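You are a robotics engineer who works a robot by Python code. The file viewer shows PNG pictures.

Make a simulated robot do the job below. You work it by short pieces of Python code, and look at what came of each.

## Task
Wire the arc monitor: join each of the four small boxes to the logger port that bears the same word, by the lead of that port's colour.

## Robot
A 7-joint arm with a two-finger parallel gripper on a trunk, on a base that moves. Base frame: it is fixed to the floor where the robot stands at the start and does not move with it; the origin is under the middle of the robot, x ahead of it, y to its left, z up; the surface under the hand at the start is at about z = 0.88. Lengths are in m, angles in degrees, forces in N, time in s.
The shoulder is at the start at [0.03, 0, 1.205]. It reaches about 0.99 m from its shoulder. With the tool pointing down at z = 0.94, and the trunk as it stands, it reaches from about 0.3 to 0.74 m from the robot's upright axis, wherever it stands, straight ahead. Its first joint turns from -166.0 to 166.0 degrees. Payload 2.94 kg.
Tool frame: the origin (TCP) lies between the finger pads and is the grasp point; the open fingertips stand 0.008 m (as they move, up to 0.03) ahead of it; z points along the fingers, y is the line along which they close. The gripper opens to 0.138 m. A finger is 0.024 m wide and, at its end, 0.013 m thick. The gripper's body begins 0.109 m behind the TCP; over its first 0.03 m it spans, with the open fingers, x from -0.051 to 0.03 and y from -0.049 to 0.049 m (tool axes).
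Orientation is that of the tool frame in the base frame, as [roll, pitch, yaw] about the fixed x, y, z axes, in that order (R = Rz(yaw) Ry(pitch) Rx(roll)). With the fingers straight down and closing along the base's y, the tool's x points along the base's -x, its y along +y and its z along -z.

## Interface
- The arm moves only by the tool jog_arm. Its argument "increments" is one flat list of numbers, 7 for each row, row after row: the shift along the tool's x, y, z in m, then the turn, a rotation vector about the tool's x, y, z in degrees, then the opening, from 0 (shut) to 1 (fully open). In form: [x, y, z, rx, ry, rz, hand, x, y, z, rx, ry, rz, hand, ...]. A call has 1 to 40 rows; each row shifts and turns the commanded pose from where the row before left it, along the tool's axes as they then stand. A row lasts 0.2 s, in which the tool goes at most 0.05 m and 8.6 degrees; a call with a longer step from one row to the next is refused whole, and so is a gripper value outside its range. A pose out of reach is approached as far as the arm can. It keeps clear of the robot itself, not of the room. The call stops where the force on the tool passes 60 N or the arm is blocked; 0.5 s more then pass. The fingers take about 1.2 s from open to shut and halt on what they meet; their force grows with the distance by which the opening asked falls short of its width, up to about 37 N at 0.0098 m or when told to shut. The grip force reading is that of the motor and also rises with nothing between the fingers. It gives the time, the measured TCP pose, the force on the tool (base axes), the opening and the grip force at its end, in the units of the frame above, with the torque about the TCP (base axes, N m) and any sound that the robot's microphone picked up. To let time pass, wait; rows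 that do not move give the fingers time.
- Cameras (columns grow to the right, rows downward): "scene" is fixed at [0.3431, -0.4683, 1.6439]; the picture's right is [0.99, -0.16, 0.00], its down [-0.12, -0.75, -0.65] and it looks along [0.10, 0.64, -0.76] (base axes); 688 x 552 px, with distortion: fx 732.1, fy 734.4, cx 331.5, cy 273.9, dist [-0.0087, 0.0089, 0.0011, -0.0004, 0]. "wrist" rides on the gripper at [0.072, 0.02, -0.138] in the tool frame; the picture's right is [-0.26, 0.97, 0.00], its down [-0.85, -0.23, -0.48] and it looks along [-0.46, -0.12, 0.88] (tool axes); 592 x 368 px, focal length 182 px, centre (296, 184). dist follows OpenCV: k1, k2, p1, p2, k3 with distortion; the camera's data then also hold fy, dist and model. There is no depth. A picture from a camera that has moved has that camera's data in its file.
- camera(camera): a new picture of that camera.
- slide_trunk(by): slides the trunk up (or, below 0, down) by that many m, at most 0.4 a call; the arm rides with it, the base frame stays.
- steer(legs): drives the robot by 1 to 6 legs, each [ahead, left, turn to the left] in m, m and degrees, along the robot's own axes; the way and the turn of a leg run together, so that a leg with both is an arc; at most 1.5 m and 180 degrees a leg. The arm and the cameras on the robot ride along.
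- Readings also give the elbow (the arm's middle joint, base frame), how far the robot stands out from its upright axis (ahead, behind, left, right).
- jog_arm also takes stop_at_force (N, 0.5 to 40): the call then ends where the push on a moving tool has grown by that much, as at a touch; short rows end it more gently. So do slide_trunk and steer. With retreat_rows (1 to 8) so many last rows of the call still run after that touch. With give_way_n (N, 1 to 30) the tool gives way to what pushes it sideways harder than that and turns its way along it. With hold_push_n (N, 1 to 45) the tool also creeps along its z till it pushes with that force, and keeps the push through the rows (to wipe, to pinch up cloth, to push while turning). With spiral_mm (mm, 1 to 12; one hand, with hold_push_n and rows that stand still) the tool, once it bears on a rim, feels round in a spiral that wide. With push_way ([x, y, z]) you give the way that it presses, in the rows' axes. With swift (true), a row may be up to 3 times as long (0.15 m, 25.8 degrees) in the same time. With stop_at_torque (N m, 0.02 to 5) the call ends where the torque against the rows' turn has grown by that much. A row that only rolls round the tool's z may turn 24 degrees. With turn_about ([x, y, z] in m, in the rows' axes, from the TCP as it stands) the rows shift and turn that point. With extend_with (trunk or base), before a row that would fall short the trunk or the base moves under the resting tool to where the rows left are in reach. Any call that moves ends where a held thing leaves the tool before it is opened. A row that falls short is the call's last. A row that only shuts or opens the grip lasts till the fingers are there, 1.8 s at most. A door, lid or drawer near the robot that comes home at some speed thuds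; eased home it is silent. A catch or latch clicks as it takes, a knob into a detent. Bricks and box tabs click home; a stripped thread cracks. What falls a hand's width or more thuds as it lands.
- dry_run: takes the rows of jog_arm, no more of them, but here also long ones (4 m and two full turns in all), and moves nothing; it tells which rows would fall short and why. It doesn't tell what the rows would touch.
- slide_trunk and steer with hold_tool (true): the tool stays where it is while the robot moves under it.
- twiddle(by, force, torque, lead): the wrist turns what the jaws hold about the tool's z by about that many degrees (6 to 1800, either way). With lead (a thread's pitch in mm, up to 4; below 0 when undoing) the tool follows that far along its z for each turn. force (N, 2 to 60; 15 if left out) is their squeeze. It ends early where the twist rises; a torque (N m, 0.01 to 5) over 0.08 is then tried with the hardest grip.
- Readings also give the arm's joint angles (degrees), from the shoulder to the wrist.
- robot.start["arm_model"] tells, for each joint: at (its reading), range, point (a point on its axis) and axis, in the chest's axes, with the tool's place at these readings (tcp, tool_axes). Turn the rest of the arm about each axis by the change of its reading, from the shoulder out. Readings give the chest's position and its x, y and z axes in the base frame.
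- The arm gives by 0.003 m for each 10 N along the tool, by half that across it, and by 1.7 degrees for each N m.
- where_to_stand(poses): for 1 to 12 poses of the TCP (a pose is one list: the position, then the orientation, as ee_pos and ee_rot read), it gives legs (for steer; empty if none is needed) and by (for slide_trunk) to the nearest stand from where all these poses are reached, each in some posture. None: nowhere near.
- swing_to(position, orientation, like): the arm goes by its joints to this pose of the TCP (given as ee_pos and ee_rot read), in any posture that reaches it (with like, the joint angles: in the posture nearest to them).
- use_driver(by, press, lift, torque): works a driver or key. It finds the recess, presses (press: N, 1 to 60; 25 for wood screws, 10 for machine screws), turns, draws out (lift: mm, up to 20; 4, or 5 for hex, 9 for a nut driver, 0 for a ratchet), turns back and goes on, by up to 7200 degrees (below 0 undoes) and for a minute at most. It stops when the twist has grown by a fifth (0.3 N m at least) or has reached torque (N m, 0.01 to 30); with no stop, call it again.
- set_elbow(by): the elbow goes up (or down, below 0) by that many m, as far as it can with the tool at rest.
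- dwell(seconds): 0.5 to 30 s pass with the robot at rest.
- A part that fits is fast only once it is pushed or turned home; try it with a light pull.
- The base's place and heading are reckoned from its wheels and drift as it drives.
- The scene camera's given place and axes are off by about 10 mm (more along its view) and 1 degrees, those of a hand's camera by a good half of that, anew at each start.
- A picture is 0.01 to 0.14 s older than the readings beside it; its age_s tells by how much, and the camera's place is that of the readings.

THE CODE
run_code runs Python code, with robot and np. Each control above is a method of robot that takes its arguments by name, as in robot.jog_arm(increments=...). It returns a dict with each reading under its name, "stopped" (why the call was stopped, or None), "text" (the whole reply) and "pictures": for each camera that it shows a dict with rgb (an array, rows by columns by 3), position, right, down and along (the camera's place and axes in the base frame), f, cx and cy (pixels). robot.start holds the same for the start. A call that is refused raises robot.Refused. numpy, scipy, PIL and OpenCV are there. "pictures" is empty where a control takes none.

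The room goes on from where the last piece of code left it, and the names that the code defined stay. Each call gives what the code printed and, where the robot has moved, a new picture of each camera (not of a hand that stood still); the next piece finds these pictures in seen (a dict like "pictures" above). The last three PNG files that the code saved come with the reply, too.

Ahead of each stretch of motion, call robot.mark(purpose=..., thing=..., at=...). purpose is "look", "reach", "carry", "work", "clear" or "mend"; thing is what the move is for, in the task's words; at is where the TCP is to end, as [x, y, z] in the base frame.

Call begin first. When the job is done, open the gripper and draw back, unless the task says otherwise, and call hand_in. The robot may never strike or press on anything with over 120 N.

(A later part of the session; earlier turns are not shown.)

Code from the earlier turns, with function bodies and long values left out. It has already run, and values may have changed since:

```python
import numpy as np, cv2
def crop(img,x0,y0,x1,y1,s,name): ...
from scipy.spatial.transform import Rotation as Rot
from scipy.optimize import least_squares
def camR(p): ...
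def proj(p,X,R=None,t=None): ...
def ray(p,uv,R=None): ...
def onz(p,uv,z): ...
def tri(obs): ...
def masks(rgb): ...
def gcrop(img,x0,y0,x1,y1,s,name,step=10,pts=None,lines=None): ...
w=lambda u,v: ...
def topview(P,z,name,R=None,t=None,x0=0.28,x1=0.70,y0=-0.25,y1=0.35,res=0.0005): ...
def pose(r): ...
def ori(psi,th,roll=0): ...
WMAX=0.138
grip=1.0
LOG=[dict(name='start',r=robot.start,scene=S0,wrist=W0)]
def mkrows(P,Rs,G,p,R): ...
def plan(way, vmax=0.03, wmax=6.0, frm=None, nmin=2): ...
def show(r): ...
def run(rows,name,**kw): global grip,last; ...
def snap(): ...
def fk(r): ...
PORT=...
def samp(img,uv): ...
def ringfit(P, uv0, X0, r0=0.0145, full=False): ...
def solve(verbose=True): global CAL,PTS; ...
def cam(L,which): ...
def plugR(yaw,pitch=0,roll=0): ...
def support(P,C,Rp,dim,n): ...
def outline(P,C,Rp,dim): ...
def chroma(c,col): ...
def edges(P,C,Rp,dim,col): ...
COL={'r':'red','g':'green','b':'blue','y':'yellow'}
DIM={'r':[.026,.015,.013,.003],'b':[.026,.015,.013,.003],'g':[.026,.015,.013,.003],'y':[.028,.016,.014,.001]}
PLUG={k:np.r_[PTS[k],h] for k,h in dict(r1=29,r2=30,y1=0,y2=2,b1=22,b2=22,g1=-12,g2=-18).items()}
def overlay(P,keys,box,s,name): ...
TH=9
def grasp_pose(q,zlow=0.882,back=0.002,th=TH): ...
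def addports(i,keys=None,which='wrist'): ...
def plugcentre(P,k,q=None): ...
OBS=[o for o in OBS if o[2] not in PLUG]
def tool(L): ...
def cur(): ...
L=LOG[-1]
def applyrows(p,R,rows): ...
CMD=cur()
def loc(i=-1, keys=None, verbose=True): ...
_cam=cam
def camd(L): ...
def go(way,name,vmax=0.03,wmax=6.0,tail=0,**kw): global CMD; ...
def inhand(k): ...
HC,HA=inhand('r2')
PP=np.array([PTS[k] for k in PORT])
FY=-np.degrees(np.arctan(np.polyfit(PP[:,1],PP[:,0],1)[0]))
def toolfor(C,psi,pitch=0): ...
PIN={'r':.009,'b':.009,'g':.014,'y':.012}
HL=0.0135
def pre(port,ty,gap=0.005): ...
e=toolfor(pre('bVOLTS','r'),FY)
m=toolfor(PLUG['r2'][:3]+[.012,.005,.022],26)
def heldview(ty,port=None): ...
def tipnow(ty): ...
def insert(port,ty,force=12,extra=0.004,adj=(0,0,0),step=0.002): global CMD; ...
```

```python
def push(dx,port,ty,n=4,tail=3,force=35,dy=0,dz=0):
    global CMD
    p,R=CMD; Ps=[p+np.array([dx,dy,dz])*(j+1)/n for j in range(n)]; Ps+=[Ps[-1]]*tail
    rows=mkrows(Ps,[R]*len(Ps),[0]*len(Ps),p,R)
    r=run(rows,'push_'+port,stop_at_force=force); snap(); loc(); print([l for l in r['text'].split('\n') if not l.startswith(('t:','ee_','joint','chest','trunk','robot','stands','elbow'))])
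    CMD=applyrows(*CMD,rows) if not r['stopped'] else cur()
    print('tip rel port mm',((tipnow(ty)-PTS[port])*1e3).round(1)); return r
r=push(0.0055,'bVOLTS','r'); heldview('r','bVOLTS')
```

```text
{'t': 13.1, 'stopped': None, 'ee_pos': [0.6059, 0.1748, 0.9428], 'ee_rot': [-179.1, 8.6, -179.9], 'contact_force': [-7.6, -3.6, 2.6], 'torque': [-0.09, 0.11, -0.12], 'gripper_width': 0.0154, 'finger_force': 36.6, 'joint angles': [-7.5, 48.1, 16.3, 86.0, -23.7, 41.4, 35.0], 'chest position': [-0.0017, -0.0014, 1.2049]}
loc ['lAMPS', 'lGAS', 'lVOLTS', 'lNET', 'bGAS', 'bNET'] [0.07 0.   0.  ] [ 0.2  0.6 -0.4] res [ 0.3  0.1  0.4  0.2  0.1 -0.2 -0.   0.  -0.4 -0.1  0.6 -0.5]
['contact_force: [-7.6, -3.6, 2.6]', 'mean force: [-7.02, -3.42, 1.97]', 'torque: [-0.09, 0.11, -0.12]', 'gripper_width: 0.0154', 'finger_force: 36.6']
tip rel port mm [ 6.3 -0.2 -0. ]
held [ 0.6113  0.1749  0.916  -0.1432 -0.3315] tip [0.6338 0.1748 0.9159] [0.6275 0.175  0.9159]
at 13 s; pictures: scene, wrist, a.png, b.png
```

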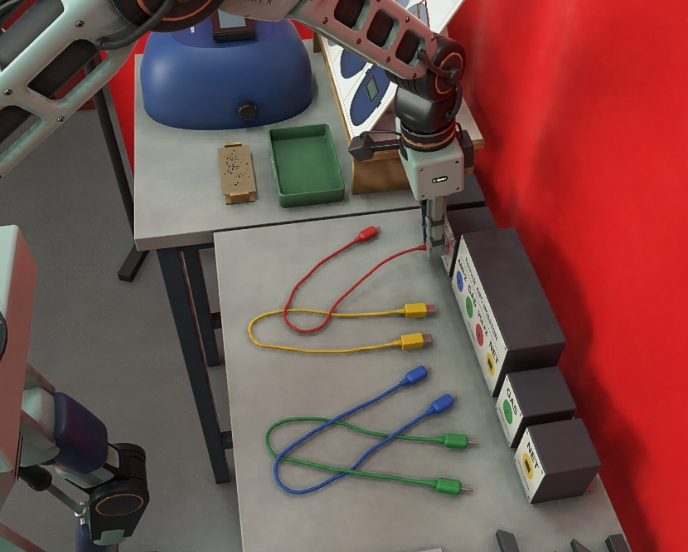

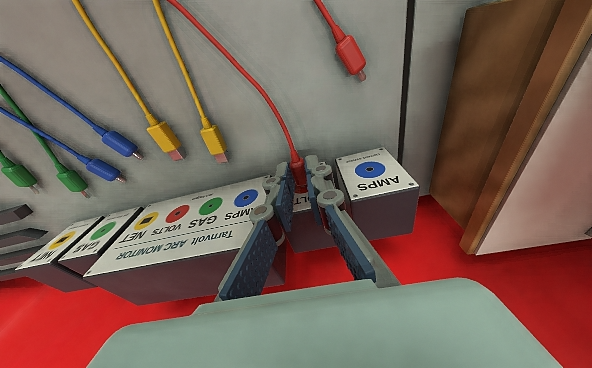

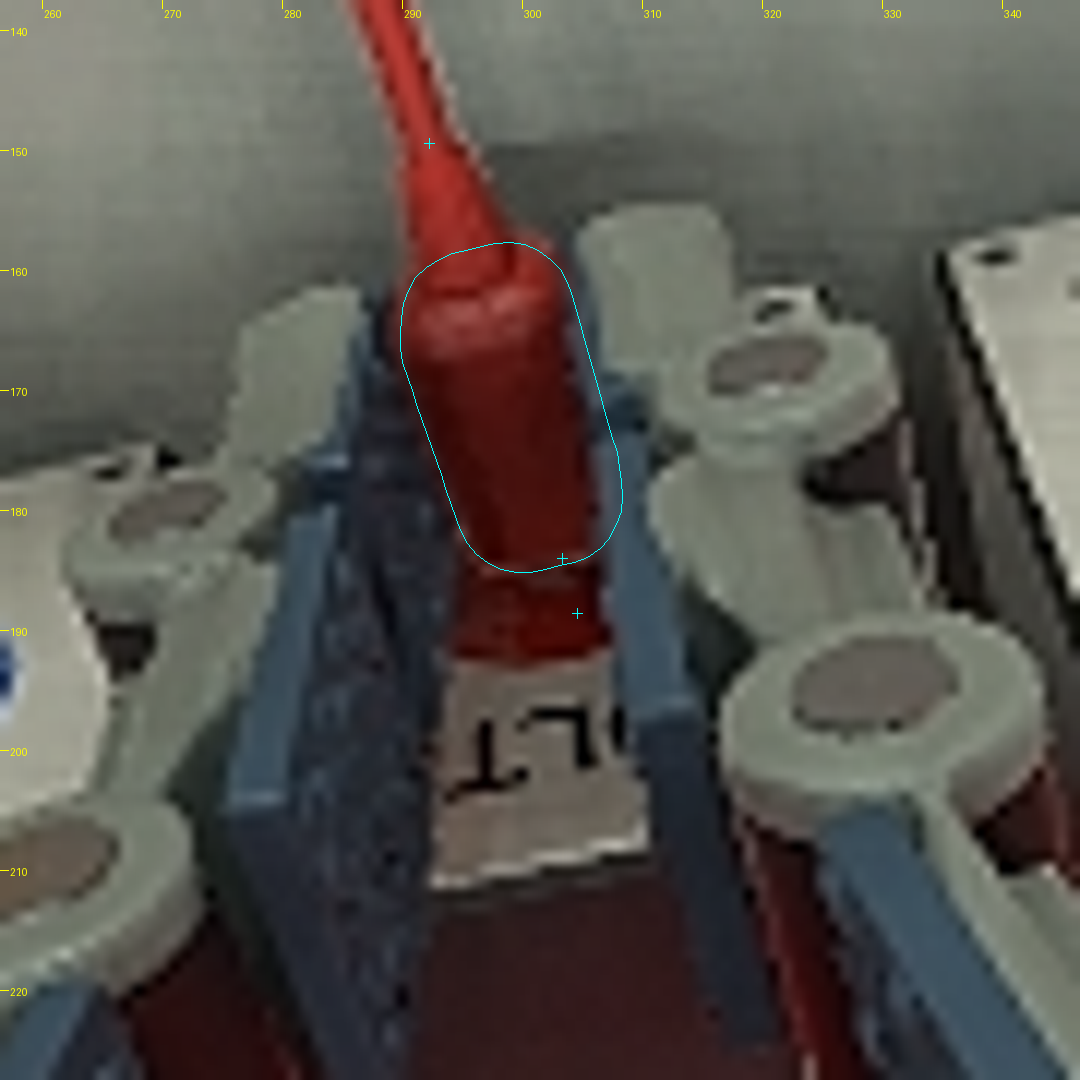

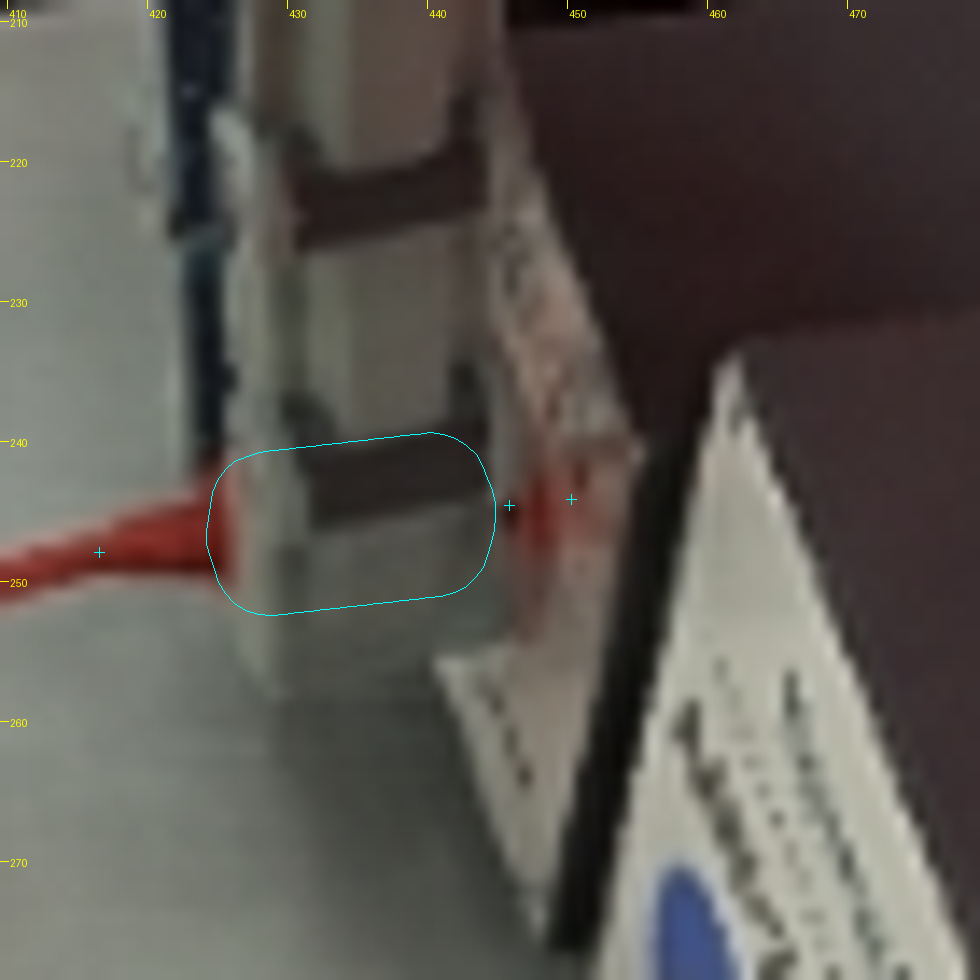

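```python
def extra(r): print([l for l in r['text'].split('\n') if not l.startswith(('t:','ee_','joint','chest','trunk','robot','stands','elbow','contact_force','torque','gripper_w','finger_f'))])
def press(port,ty,F=22,n=5,way=(1,0,0),**kw):
    global CMD
    p,R=cur(); wv=R.T@(np.array(way)/np.linalg.norm(way))
    r=run([0.,0,0,0,0,0,0]*n,'press_'+port,hold_push_n=F,push_way=[float(x) for x in wv],**kw); snap(); loc(); extra(r)
    CMD=cur(); print('tip rel port mm',((tipnow(ty)-PTS[port])*1e3).round(1)); return r
r=press('bVOLTS','r',way=(1,-.15,.1)); heldview('r','bVOLTS')
```

```text
{'t': 14.3, 'stopped': None, 'ee_pos': [0.6085, 0.175, 0.9431], 'ee_rot': [-179.2, 7.5, -179.8], 'contact_force': [-22.7, -0.2, 2.3], 'torque': [-0.03, 0.31, -0.02], 'gripper_width': 0.0154, 'finger_force': 37.0, 'joint angles': [-7.1, 49.3, 16.8, 83.9, -23.1, 43.4, 33.6], 'chest position': [-0.0022, -0.0006, 1.2042]}
loc ['bAMPS', 'lAMPS', 'lGAS', 'lVOLTS', 'lNET', 'bGAS', 'bNET'] [ 0.04 -0.01 -0.04] [0.2 0.5 0.5] res [ 1.1  0.4  0.2  0.3  0.2  0.5 -0.  -0.  -0.2  0.  -0.4 -0.2  0.4 -0.6]
['mean force: [-17.68, -1.67, 2.77]', 'heard: snap']
tip rel port mm [ 8.4 -0.1 -0.1]
held [ 0.6134  0.1749  0.9164  0.0282 -1.3959] tip [0.6359 0.1749 0.9158] [0.6275 0.175  0.9159]
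at 14 s; pictures: scene, wrist, a.png, b.png
```

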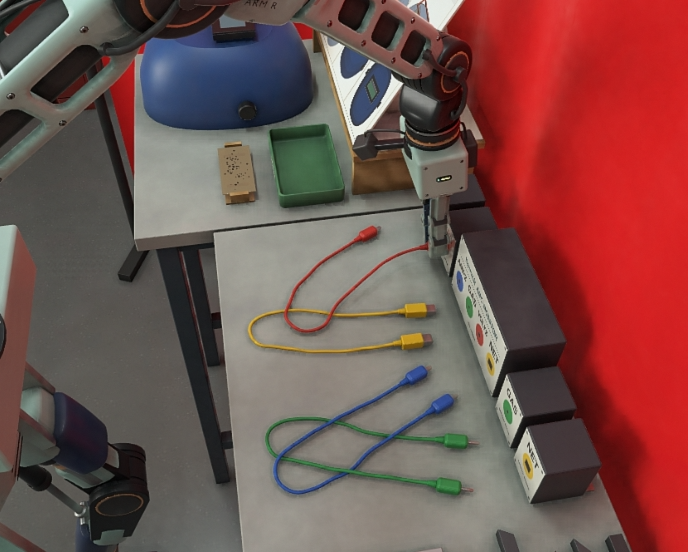

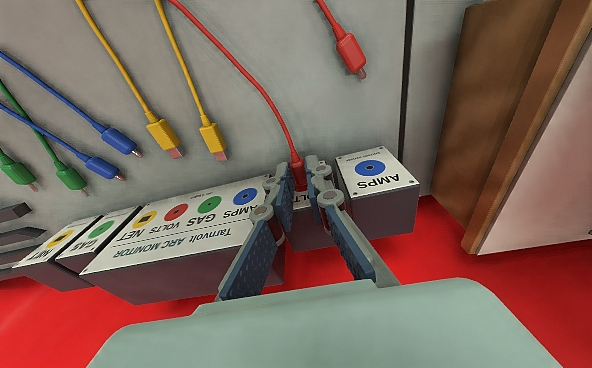

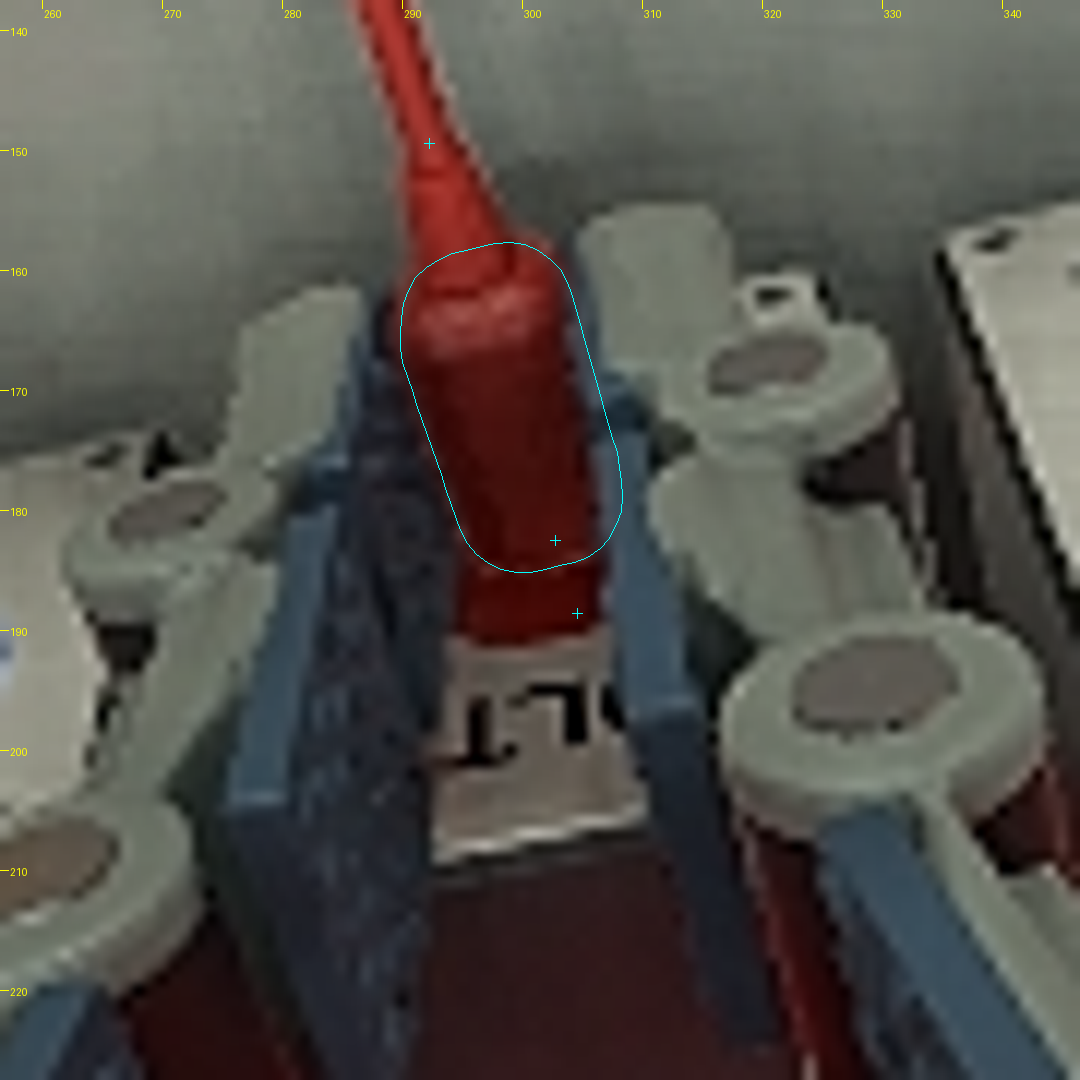

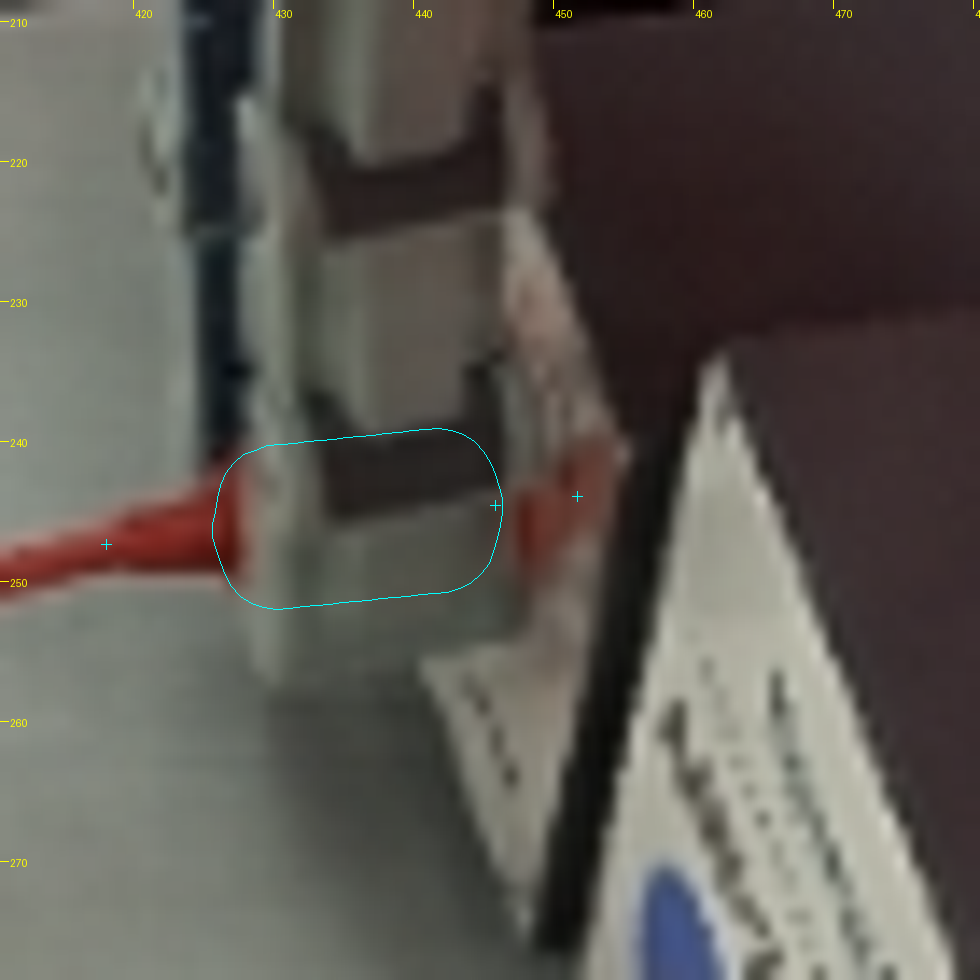

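```python
robot.mark(purpose='work',thing='ease off the seated red plug',at=cur()[0].tolist())
r=press('bVOLTS','r',F=1,n=4,way=(1,-.15,.1))
```

```text
{'t': 15.3, 'stopped': None, 'ee_pos': [0.608, 0.175, 0.9426], 'ee_rot': [-179.4, 9.0, 179.9], 'contact_force': [-2.6, -2.7, 0.1], 'torque': [-0.04, -0.01, -0.02], 'gripper_width': 0.0154, 'finger_force': 37.0, 'joint angles': [-7.6, 48.0, 16.1, 86.2, -23.7, 40.9, 35.0], 'chest position': [-0.0001, -0.0012, 1.204]}
loc ['lAMPS', 'lGAS', 'lVOLTS', 'lNET', 'bGAS', 'bNET'] [0.02 0.   0.01] [ 0.1  0.6 -0.3] res [ 0.3 -0.3  0.4 -0.   0.2 -0.3 -0.2  0.2 -0.5  0.3  0.7 -0.3]
['mean force: [-8.7, -1.34, 1.5]']
tip rel port mm [ 8.7 -0.2  0. ]
at 15 s; pictures: scene, wrist
```

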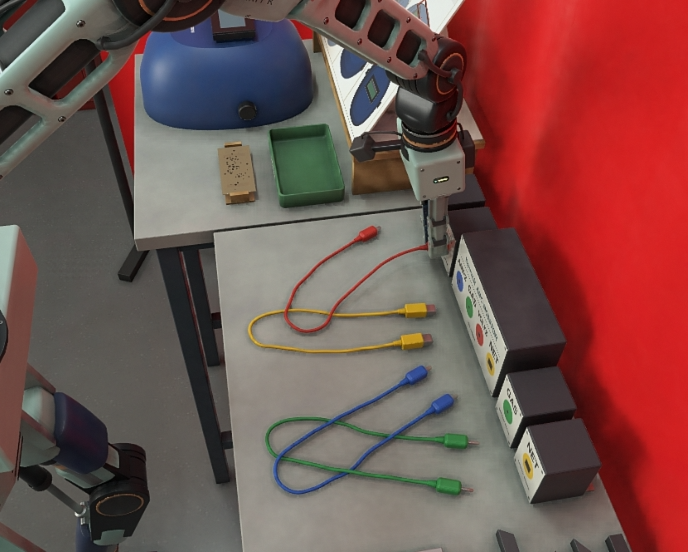

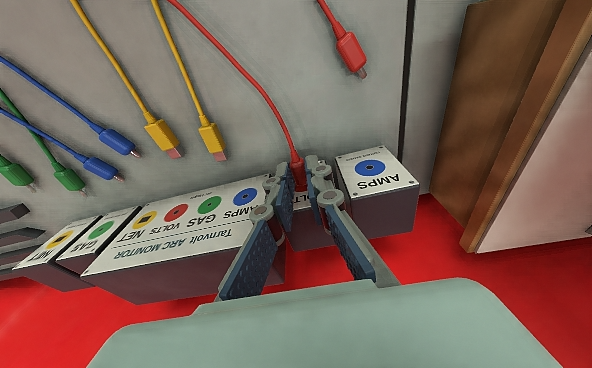

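```python
robot.mark(purpose='work',thing='light pull on the red plug',at=cur()[0].tolist())
r=push(-0.0035,'bVOLTS','r',n=2,tail=2,dy=-0.001,force=12)
topview(cam(LOG[-1],'scene'),0.884,'a.png')
topview(camd(LOG[-1]),0.884,'b.png')
```

```text
{'t': 16.4, 'stopped': None, 'ee_pos': [0.6087, 0.1764, 0.9427], 'ee_rot': [-179.5, 9.3, -180.0], 'contact_force': [3.8, -1.1, -1.5], 'torque': [-0.02, -0.02, -0.08], 'gripper_width': 0.0154, 'finger_force': 36.2, 'joint angles': [-7.6, 47.6, 16.0, 86.9, -23.8, 40.1, 35.1], 'chest position': [0.0004, -0.001, 1.204]}
loc ['bAMPS', 'lAMPS', 'lGAS', 'lVOLTS', 'lNET', 'bGAS'] [ 0.04  0.01 -0.01] [-0.7  0.2 -0.5] res [ 0.3 -0.4 -0.  -0.  -0.1 -0.1 -0.1 -0.4 -0.1  0.   0.1 -0.1]
['contact_force: [3.8, -1.1, -1.5]', 'mean force: [4.09, -1.03, -0.67]', 'torque: [-0.02, -0.02, -0.08]', 'gripper_width: 0.0154', 'finger_force: 36.2']
tip rel port mm [8.5 0.  0.3]
at 16 s; pictures: scene, wrist, a.png, b.png
```

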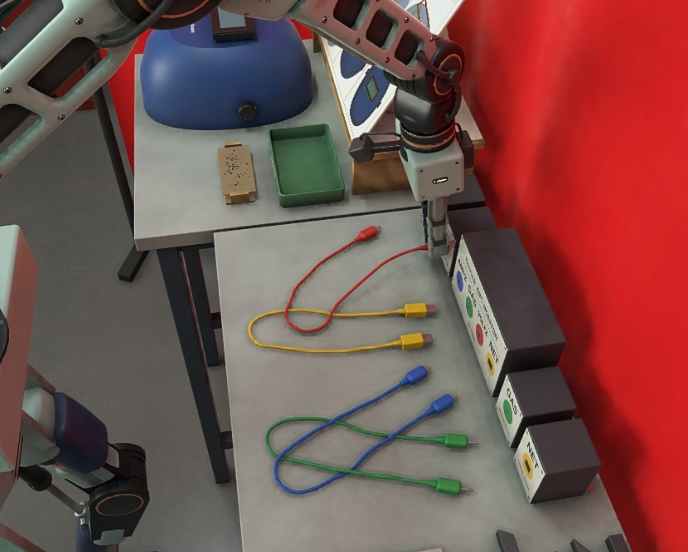

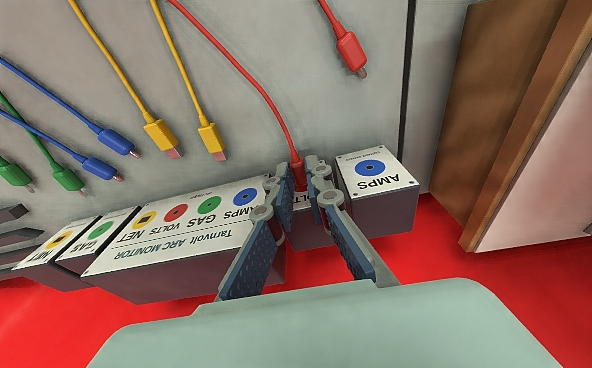

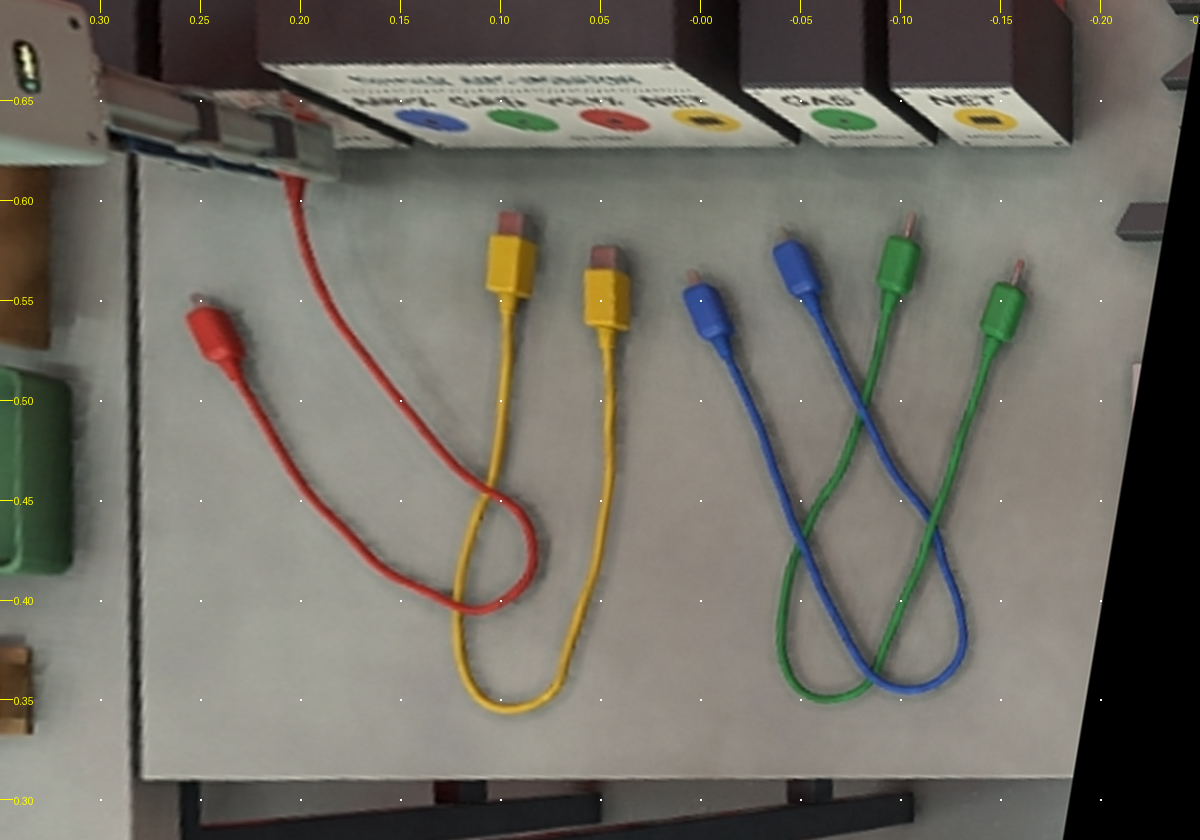

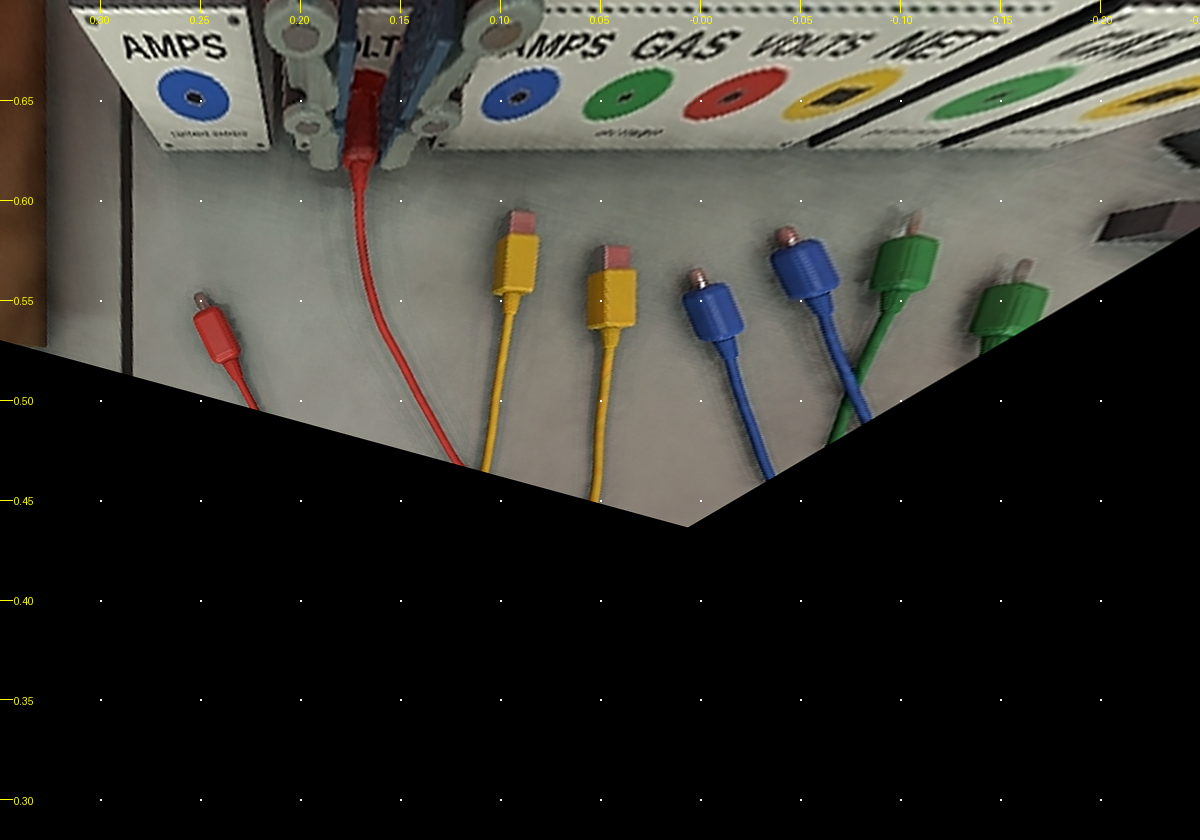

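```python
import time
def fitplug(k,views,q0=None,zfix=None):
    q=np.array(PLUG[k][:4] if q0 is None else q0,float); dim=DIM[k[0]]
    for it in range(5):
        D=[(P,)+edges(P,q[:3],plugR(q[3]),dim,COL[k[0]]) for P in views]; D=[d for d in D if len(d[1])>10]
        if not D: print(k,'not found'); return None
        f=lambda x:np.concatenate([support(P,x[:3],plugR(x[3]),dim,N)-np.sum(E*N,1) for P,E,N in D]+[[(x[2]-(zfix or ZP))*300]])
        s=least_squares(f,q,x_scale=[.001,.001,.001,2],loss='soft_l1',f_scale=.3); q=s.x
    print(k,q.round(4),'rms',np.std(s.fun).round(2),[len(d[1]) for d in D]); return q
ZP=0.8854
def release(F):
    # the hand springs by about 0.55 mm per newton when the fingers let go
    global CMD
    p,R=cur(); CMD=(p-np.array(F)*0.00055,R)
def leave(way,name,op=0.028,vmax=0.03,wmax=7.0):
    global CMD,grip
    p,R=CMD; g=op/WMAX; grip=g
    rows=[0.,0,0,0,0,0,g]+plan([(p+[-.004,0,.02],R,g)]+way,vmax,wmax,frm=CMD)
    r=run(rows,name); snap(); loc(); extra(r); CMD=applyrows(*CMD,rows)
    p,R=cur(); e=p-way[-1][0]; print('rows',len(rows)//7,'at',p.round(4),'err mm',(e*1e3).round(1),'deg',Rot.from_matrix(R@way[-1][1].T).as_rotvec(degrees=True).round(2)); return r
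PLUG['b1']=fitplug('b1',[camd(LOG[-1]),cam(LOG[-1],'scene')])
release([4.1,-1,-.7])
ZLOW=0.881
gp,gR=grasp_pose(PLUG['b1'],zlow=ZLOW); g=0.028/WMAX
p,R=CMD
robot.mark(purpose='reach',thing='blue lead, first plug',at=gp.tolist())
r=leave([(p+[-.018,-.01,.04],R,g),(gp+[.008,.03,.062],ori(19,TH),g),(gp+[0,0,.018],gR,g)],'pre_b1')
L=LOG[-1]; PLUG['b1']=fitplug('b1',[camd(L)])
overlay(camd(L),['b1'],(240,120,360,250),8,'a.png'); gcrop(cam(L,'scene')['rgb'],390,190,490,290,9,'b.png')
```

```text
b1 [ 5.43200e-01 -4.60000e-03  8.85500e-01  2.19936e+01] rms 0.13 [54, 52]
{'t': 20.1, 'stopped': None, 'ee_pos': [0.5375, -0.008, 0.9291], 'ee_rot': [179.5, 9.1, -157.8], 'contact_force': [-0.9, -0.2, 1.2], 'torque': [-0.03, 0.01, 0.01], 'gripper_width': 0.028, 'finger_force': 0.0, 'joint angles': [22.5, 40.0, 24.3, 108.8, -23.9, 27.9, -6.0], 'chest position': [-0.0001, -0.0009, 1.204]}
loc ['bAMPS', 'lVOLTS', 'bGAS', 'bNET'] [ 0.   -0.01 -0.01] [0.6 0.2 0.1] res [-0.2  0.2 -0.3  0.1  0.3  0.   0.1  0.2]
[]
rows 13 at [ 0.5371 -0.008   0.9294] err mm [ 0.1 -0.9 -1.1] deg [0.43 0.18 0.21]
b1 [ 5.42400e-01 -4.90000e-03  8.86700e-01  2.31203e+01] rms 0.11 [47]
at 20 s; pictures: scene, wrist, a.png, b.png
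```

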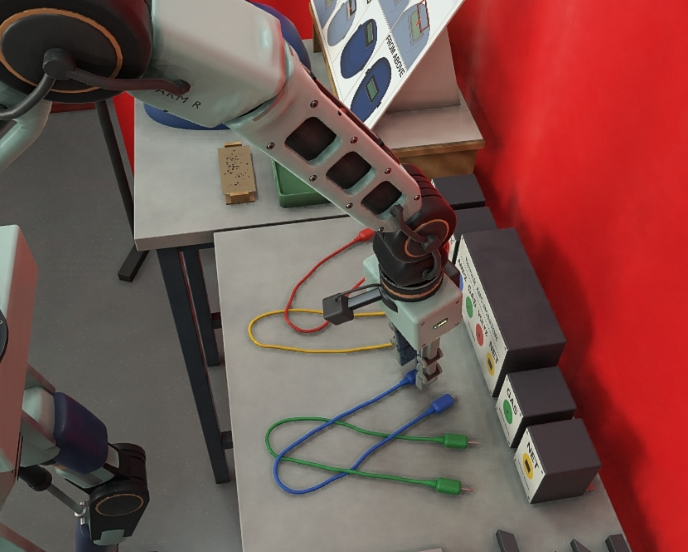

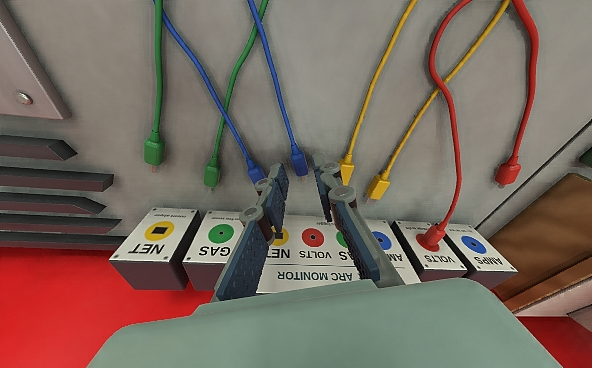

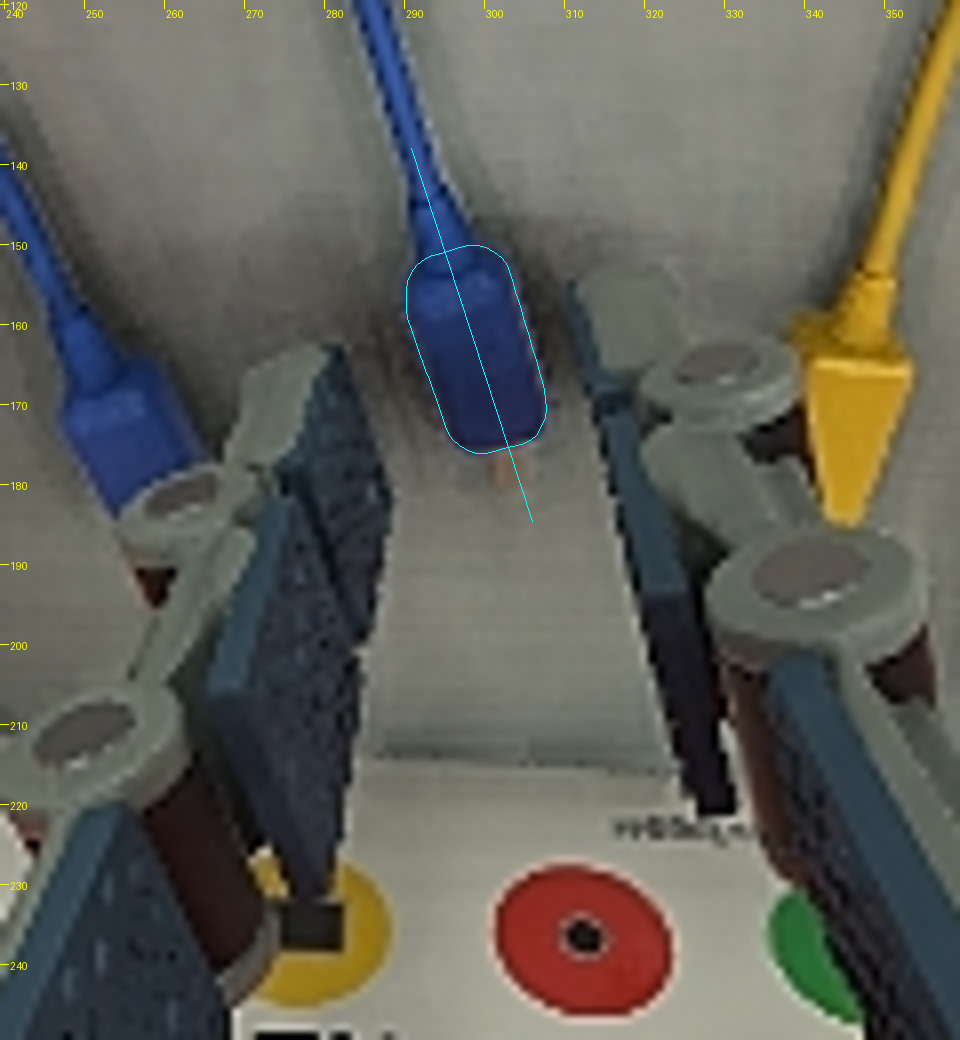

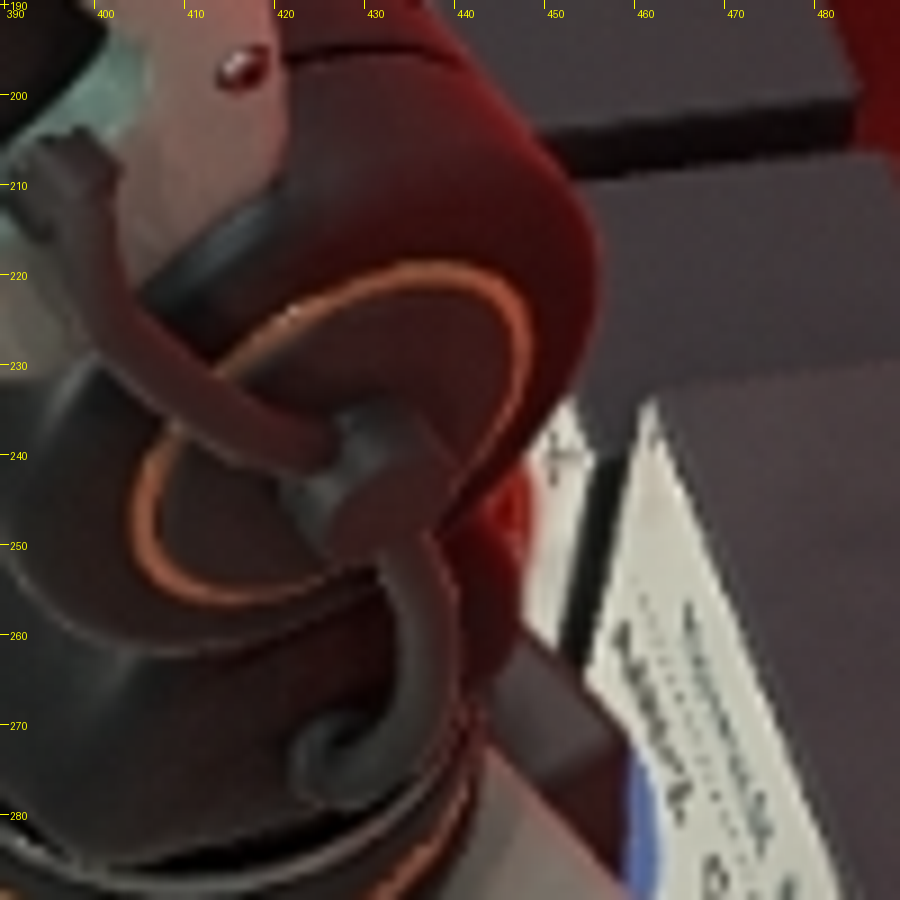

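```python
def addD(i):
    i=i%len(LOG)
    for k,uv,s in LOG[i]['D']: OBS.append((i,'wrist',k,uv,s))
addD(5); addD(-1)
uv=plugcentre(camd(LOG[-1]),'b1'); OBS.append((len(LOG)-1,'wrist','b1',uv,.3))
for k in('g1','g2'): OBS.append((len(LOG)-1,'wrist',k,plugcentre(camd(LOG[-1]),k),.3))
solve(); loc()
def fitplug(k,views,q0=None,zfix=None):
    q=np.array(PLUG[k][:4] if q0 is None else q0,float); dim=DIM[k[0]]
    for it in range(6):
        D=[(P,)+edges(P,q[:3],plugR(q[3]),dim,COL[k[0]]) for P in views]; D=[d for d in D if len(d[1])>10]
        if not D: print(k,'not found'); return None
        f=lambda x:np.concatenate([support(P,x[:3],plugR(x[3]),dim,N)-np.sum(E*N,1) for P,E,N in D]+[[(x[2]-(zfix or ZP))*(300 if len(D)>1 else 1e4)]])
        s=least_squares(f,q,x_scale=[.001,.001,.001,2],loss='soft_l1',f_scale=.3); q=s.x
    print(k,q.round(4),'rms',np.std(s.fun).round(2),[len(d[1]) for d in D]); return q
ZP=np.mean([PTS[k][2] for k in('r2','b1','y1','y2')]); print(ZP)
PLUG['b1']=fitplug('b1',[camd(LOG[-1]),cam(LOG[0],'scene')])
```

```text
cost 21.0 n 162
wr [0.9  0.13 0.29] [0.05 0.07 0.07]
sr [-0.31 -0.6  -0.6 ] [0.15 0.25 0.1 ]
wt [ 0.5  0.1 -0.6] [0.4 0.2 1.1]
st [ 4.9 -4.9 17.1] [3.7 1.9 3.2]
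fg [11.6 12.2 14.1 12.1 15.2 34.9 75.1] [0.2 0.4 0.2 0.4 0.2 0.7 0.6]
df 0.2 1.6
tip {0: np.float64(7.9), 1: np.float64(30.2), 2: np.float64(29.8)} {0: np.float64(0.9), 1: np.float64(1.0), 2: np.float64(1.0)}
dv {0: ([0.03, -0.03, 0.01], [0.1, 0.2, 0.1]), 1: ([0.02, 0.02, 0.0], [-0.2, 0.4, -0.1]), 2: ([-0.01, 0.01, -0.0], [-0.2, -0.2, -0.3]), 3: ([-0.02, 0.0, 0.02], [0.2, -0.1, 0.1]), 5: ([-0.0, 0.0, -0.03], [-0.4, -0.2, 0.1]), 11: ([-0.0, -0.01, -0.01], [0.4, -0.0, 0.1])}
b1 [543.2  -4.9 884.8] [0.5 0.3 1.1]
b2 [564.6 -49.8 885.3] [0.5 0.4 1.1]
bAMPS [627.6 243.1 915.6] [0.5 0.4 1. ]
bGAS [628.4 -88.8 915.3] [0.6 0.4 1. ]
bNET [ 628.6 -157.   915.2] [0.6 0.6 1.1]
bVOLTS [627.9 175.  915.4] [0.5 0.3 1. ]
g1 [ 567.2 -100.1  884.6] [0.6 0.5 1.1]
g2 [ 543.8 -152.2  884.3] [0.6 0.6 1.1]
lAMPS [628.1 109.  915.3] [0.5 0.4 1.1]
lGAS [628.2  65.1 915.4] [0.5 0.3 1. ]
lNET [628.3 -23.  915.3] [0.5 0.4 1. ]
lVOLTS [628.2  21.1 915.4] [0.5 0.3 1. ]
r1 [497.3 202.4 885.2] [0.7 0.9 1.7]
r2 [513.2 158.6 885. ] [0.6 0.4 1.3]
y1 [566.7  93.5 884.6] [0.6 0.3 1.1]
y2 [549.1  45.8 884.5] [0.5 0.3 1.1]
[(2, 'wrist', 'tipA1', [-0.8, 0.5]), (2, 'scene', 'h1-1', [0.1, -0.7])]
loc ['bAMPS', 'lVOLTS', 'bGAS', 'bNET'] [-0.   -0.01 -0.01] [ 0.4 -0.1  0.1] res [-0.1  0.1 -0.5  0.1  0.1  0.1  0.1  0.2]
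0.8847359550300009
b1 [ 5.43200e-01 -5.00000e-03  8.85100e-01  2.35525e+01] rms 0.1 [46, 52]
at 20 s; pictures: none, as the robot has not moved
```

```python
ZLOW=0.8805
def cur():
    L=LOG[-1]; p,R=tool(L); dv=L.get('dv')
    if dv is not None: p=p+dv[3:]; R=Rot.from_rotvec(dv[:3]).as_matrix()@R
    return p,R
def take(k,op=0.025,zlow=None,back=0.002):
    global CMD,HC,HA
    gp,gR=grasp_pose(PLUG[k],zlow=zlow or ZLOW,back=back)
    CMD=cur()
    rows=plan([(gp,gR,op/WMAX)],0.007,6,frm=CMD)+[0.,0,0,0,0,0,0]
    r=run(rows,'grip_'+k,stop_at_force=6); snap(); loc(); extra(r)
    CMD=applyrows(*CMD,rows) if not r['stopped'] else cur()
    p,R=cur(); print('at',p.round(4),'err mm',((p-gp)*1e3).round(1))
    HC,HA=inhand(k); heldview(k[0])
PLUG['b1'][2]=ZP
take('b1')
```

```text
{'t': 22.2, 'stopped': None, 'ee_pos': [0.5374, -0.0072, 0.912], 'ee_rot': [-179.8, 9.0, -156.4], 'contact_force': [-0.2, -0.6, -0.4], 'torque': [0.01, 0.0, 0.0], 'gripper_width': 0.015, 'finger_force': 37.2, 'joint angles': [20.8, 42.0, 22.6, 108.6, -25.6, 25.6, -5.7], 'chest position': [-0.0001, -0.0009, 1.204]}
loc ['bAMPS', 'lVOLTS', 'bNET'] [0.01 0.01 0.01] [ 0.3  0.2 -0.1] res [-0.1  0.  -0.2  0.1  0.3  0.1]
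[]
at [ 0.5378 -0.0072  0.9113] err mm [ 0.7  0.4 -0.7]
in hand [-0.0017 -0.0001  0.0272]
held [ 5.43200e-01 -4.90000e-03  8.84700e-01  2.36199e+01  1.00000e-04] tip [0.5638 0.0041 0.8847] None
at 22 s; pictures: scene, wrist, a.png, b.png
```

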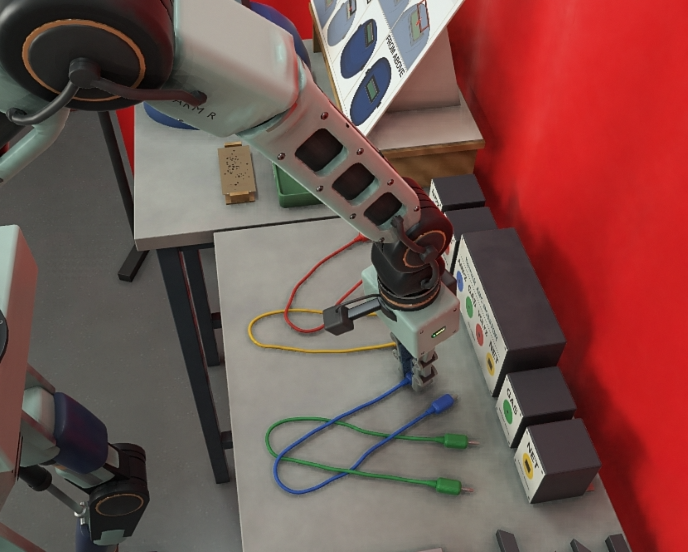

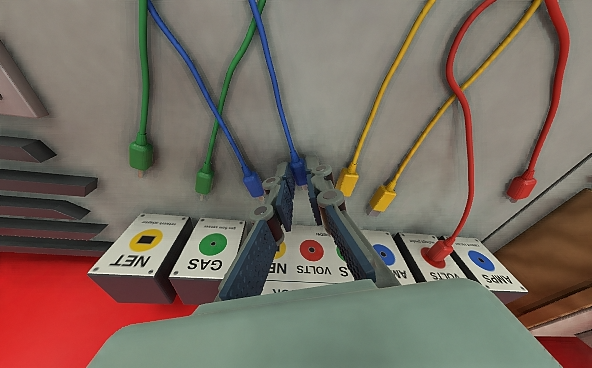

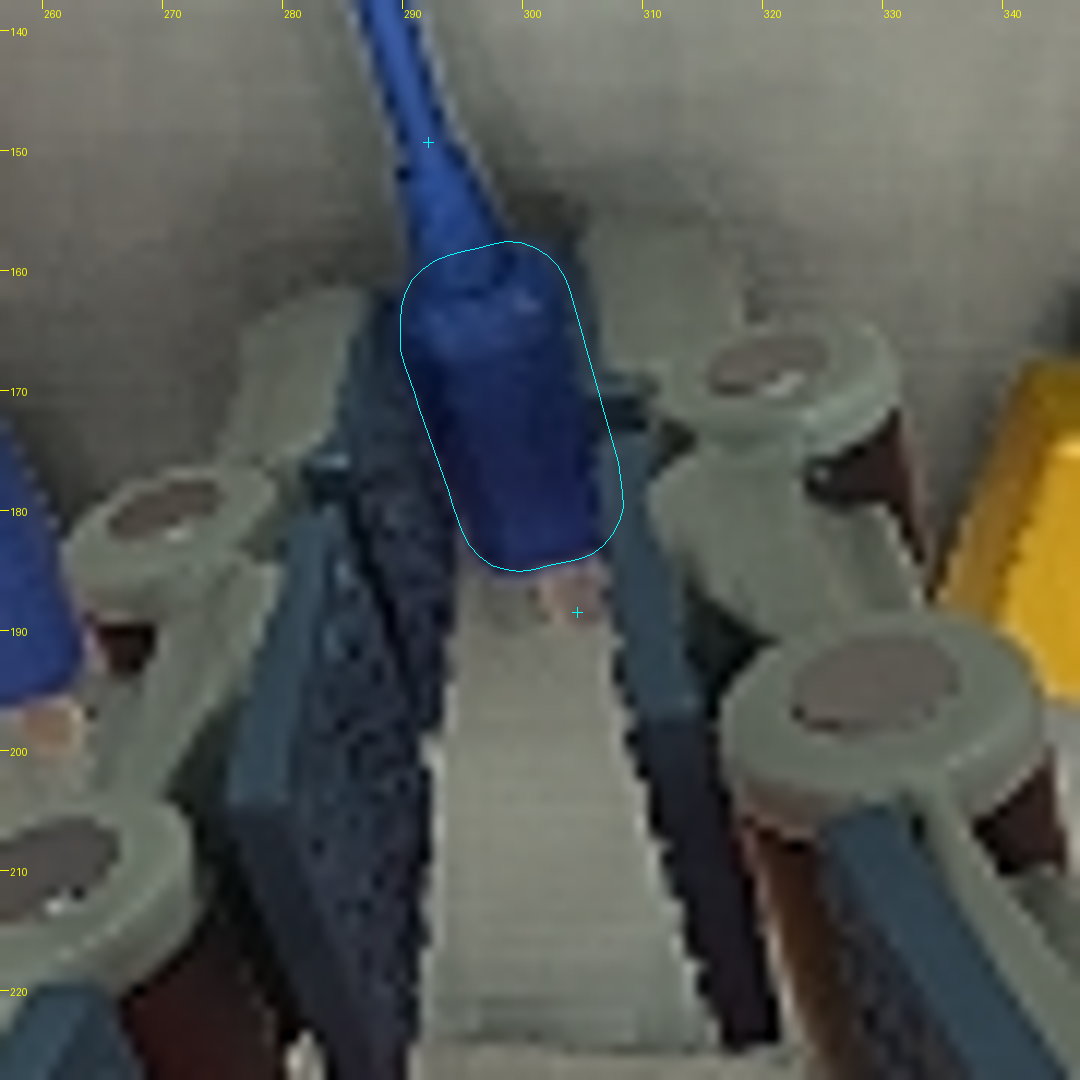

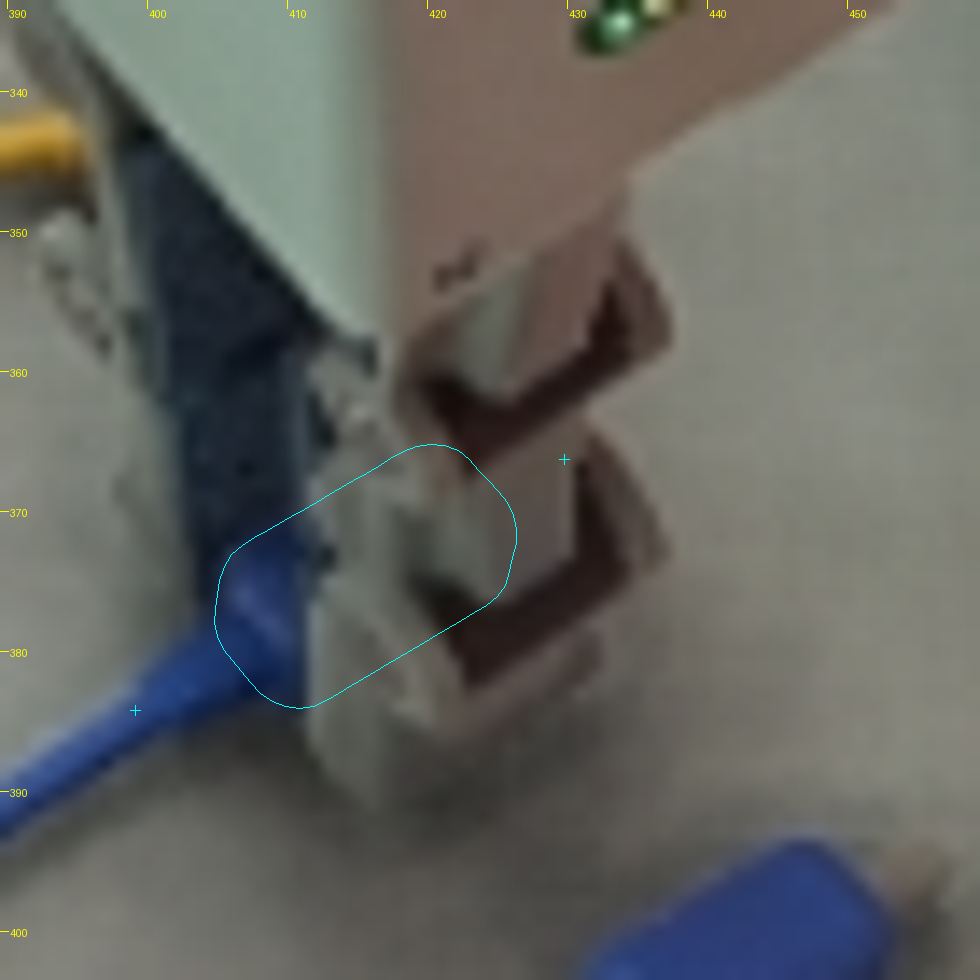

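```python
PP=np.array([PTS[k] for k in PORT]); FY=-np.degrees(np.arctan(np.polyfit(PP[:,1],PP[:,0],1)[0])); print(FY)
e=toolfor(pre('bAMPS','b'),FY)
way=[toolfor((.541,.012,.925),24)+(0,),toolfor((.532,.10,.958),24)+(0,),toolfor((.552,.208,.952),14)+(0,),toolfor((.585,.2405,.921),2)+(0,),e+(0,)]
print(robot.dry_run(increments=plan(way,0.022,6,frm=CMD))['text'])
robot.mark(purpose='carry',thing='blue lead, first plug, to the AMPS box',at=e[0].tolist())
r=go(way,'pre_bAMPS',vmax=0.022); extra(r)
heldview('b','bAMPS'); topview(cam(LOG[-1],'scene'),0.883,'c.png')
```

```text
0.13457641915716337
every row is in reach
{'t': 26.7, 'stopped': None, 'ee_pos': [0.5958, 0.243, 0.9405], 'ee_rot': [-179.5, 9.3, -179.7], 'contact_force': [0.2, -0.4, -0.7], 'torque': [-0.05, -0.01, 0.0], 'gripper_width': 0.015, 'finger_force': 37.0, 'joint angles': [-15.4, 49.6, 15.1, 83.2, -23.6, 42.1, 41.0], 'chest position': [0.0, -0.0009, 1.204]}
loc ['bVOLTS', 'lAMPS', 'lGAS', 'lVOLTS', 'lNET', 'bGAS'] [ 0.04 -0.    0.  ] [ 0.2  0.3 -0.1] res [ 0.8  0.4  0.3 -0.1  0.1 -0.  -0.3  0.  -0.5  0.4  0.3 -0.4]
rows 20 at [0.5954 0.2441 0.9399] err mm [ 1.3  1.  -2.3] deg [-0.38 -0.3   0.09]
[]
held [0.6015 0.2439 0.9133 0.2269 0.2961] tip [0.624  0.244  0.9134] [0.6276 0.2431 0.9156]
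at 27 s; pictures: scene, wrist, a.png, b.png, c.png
```

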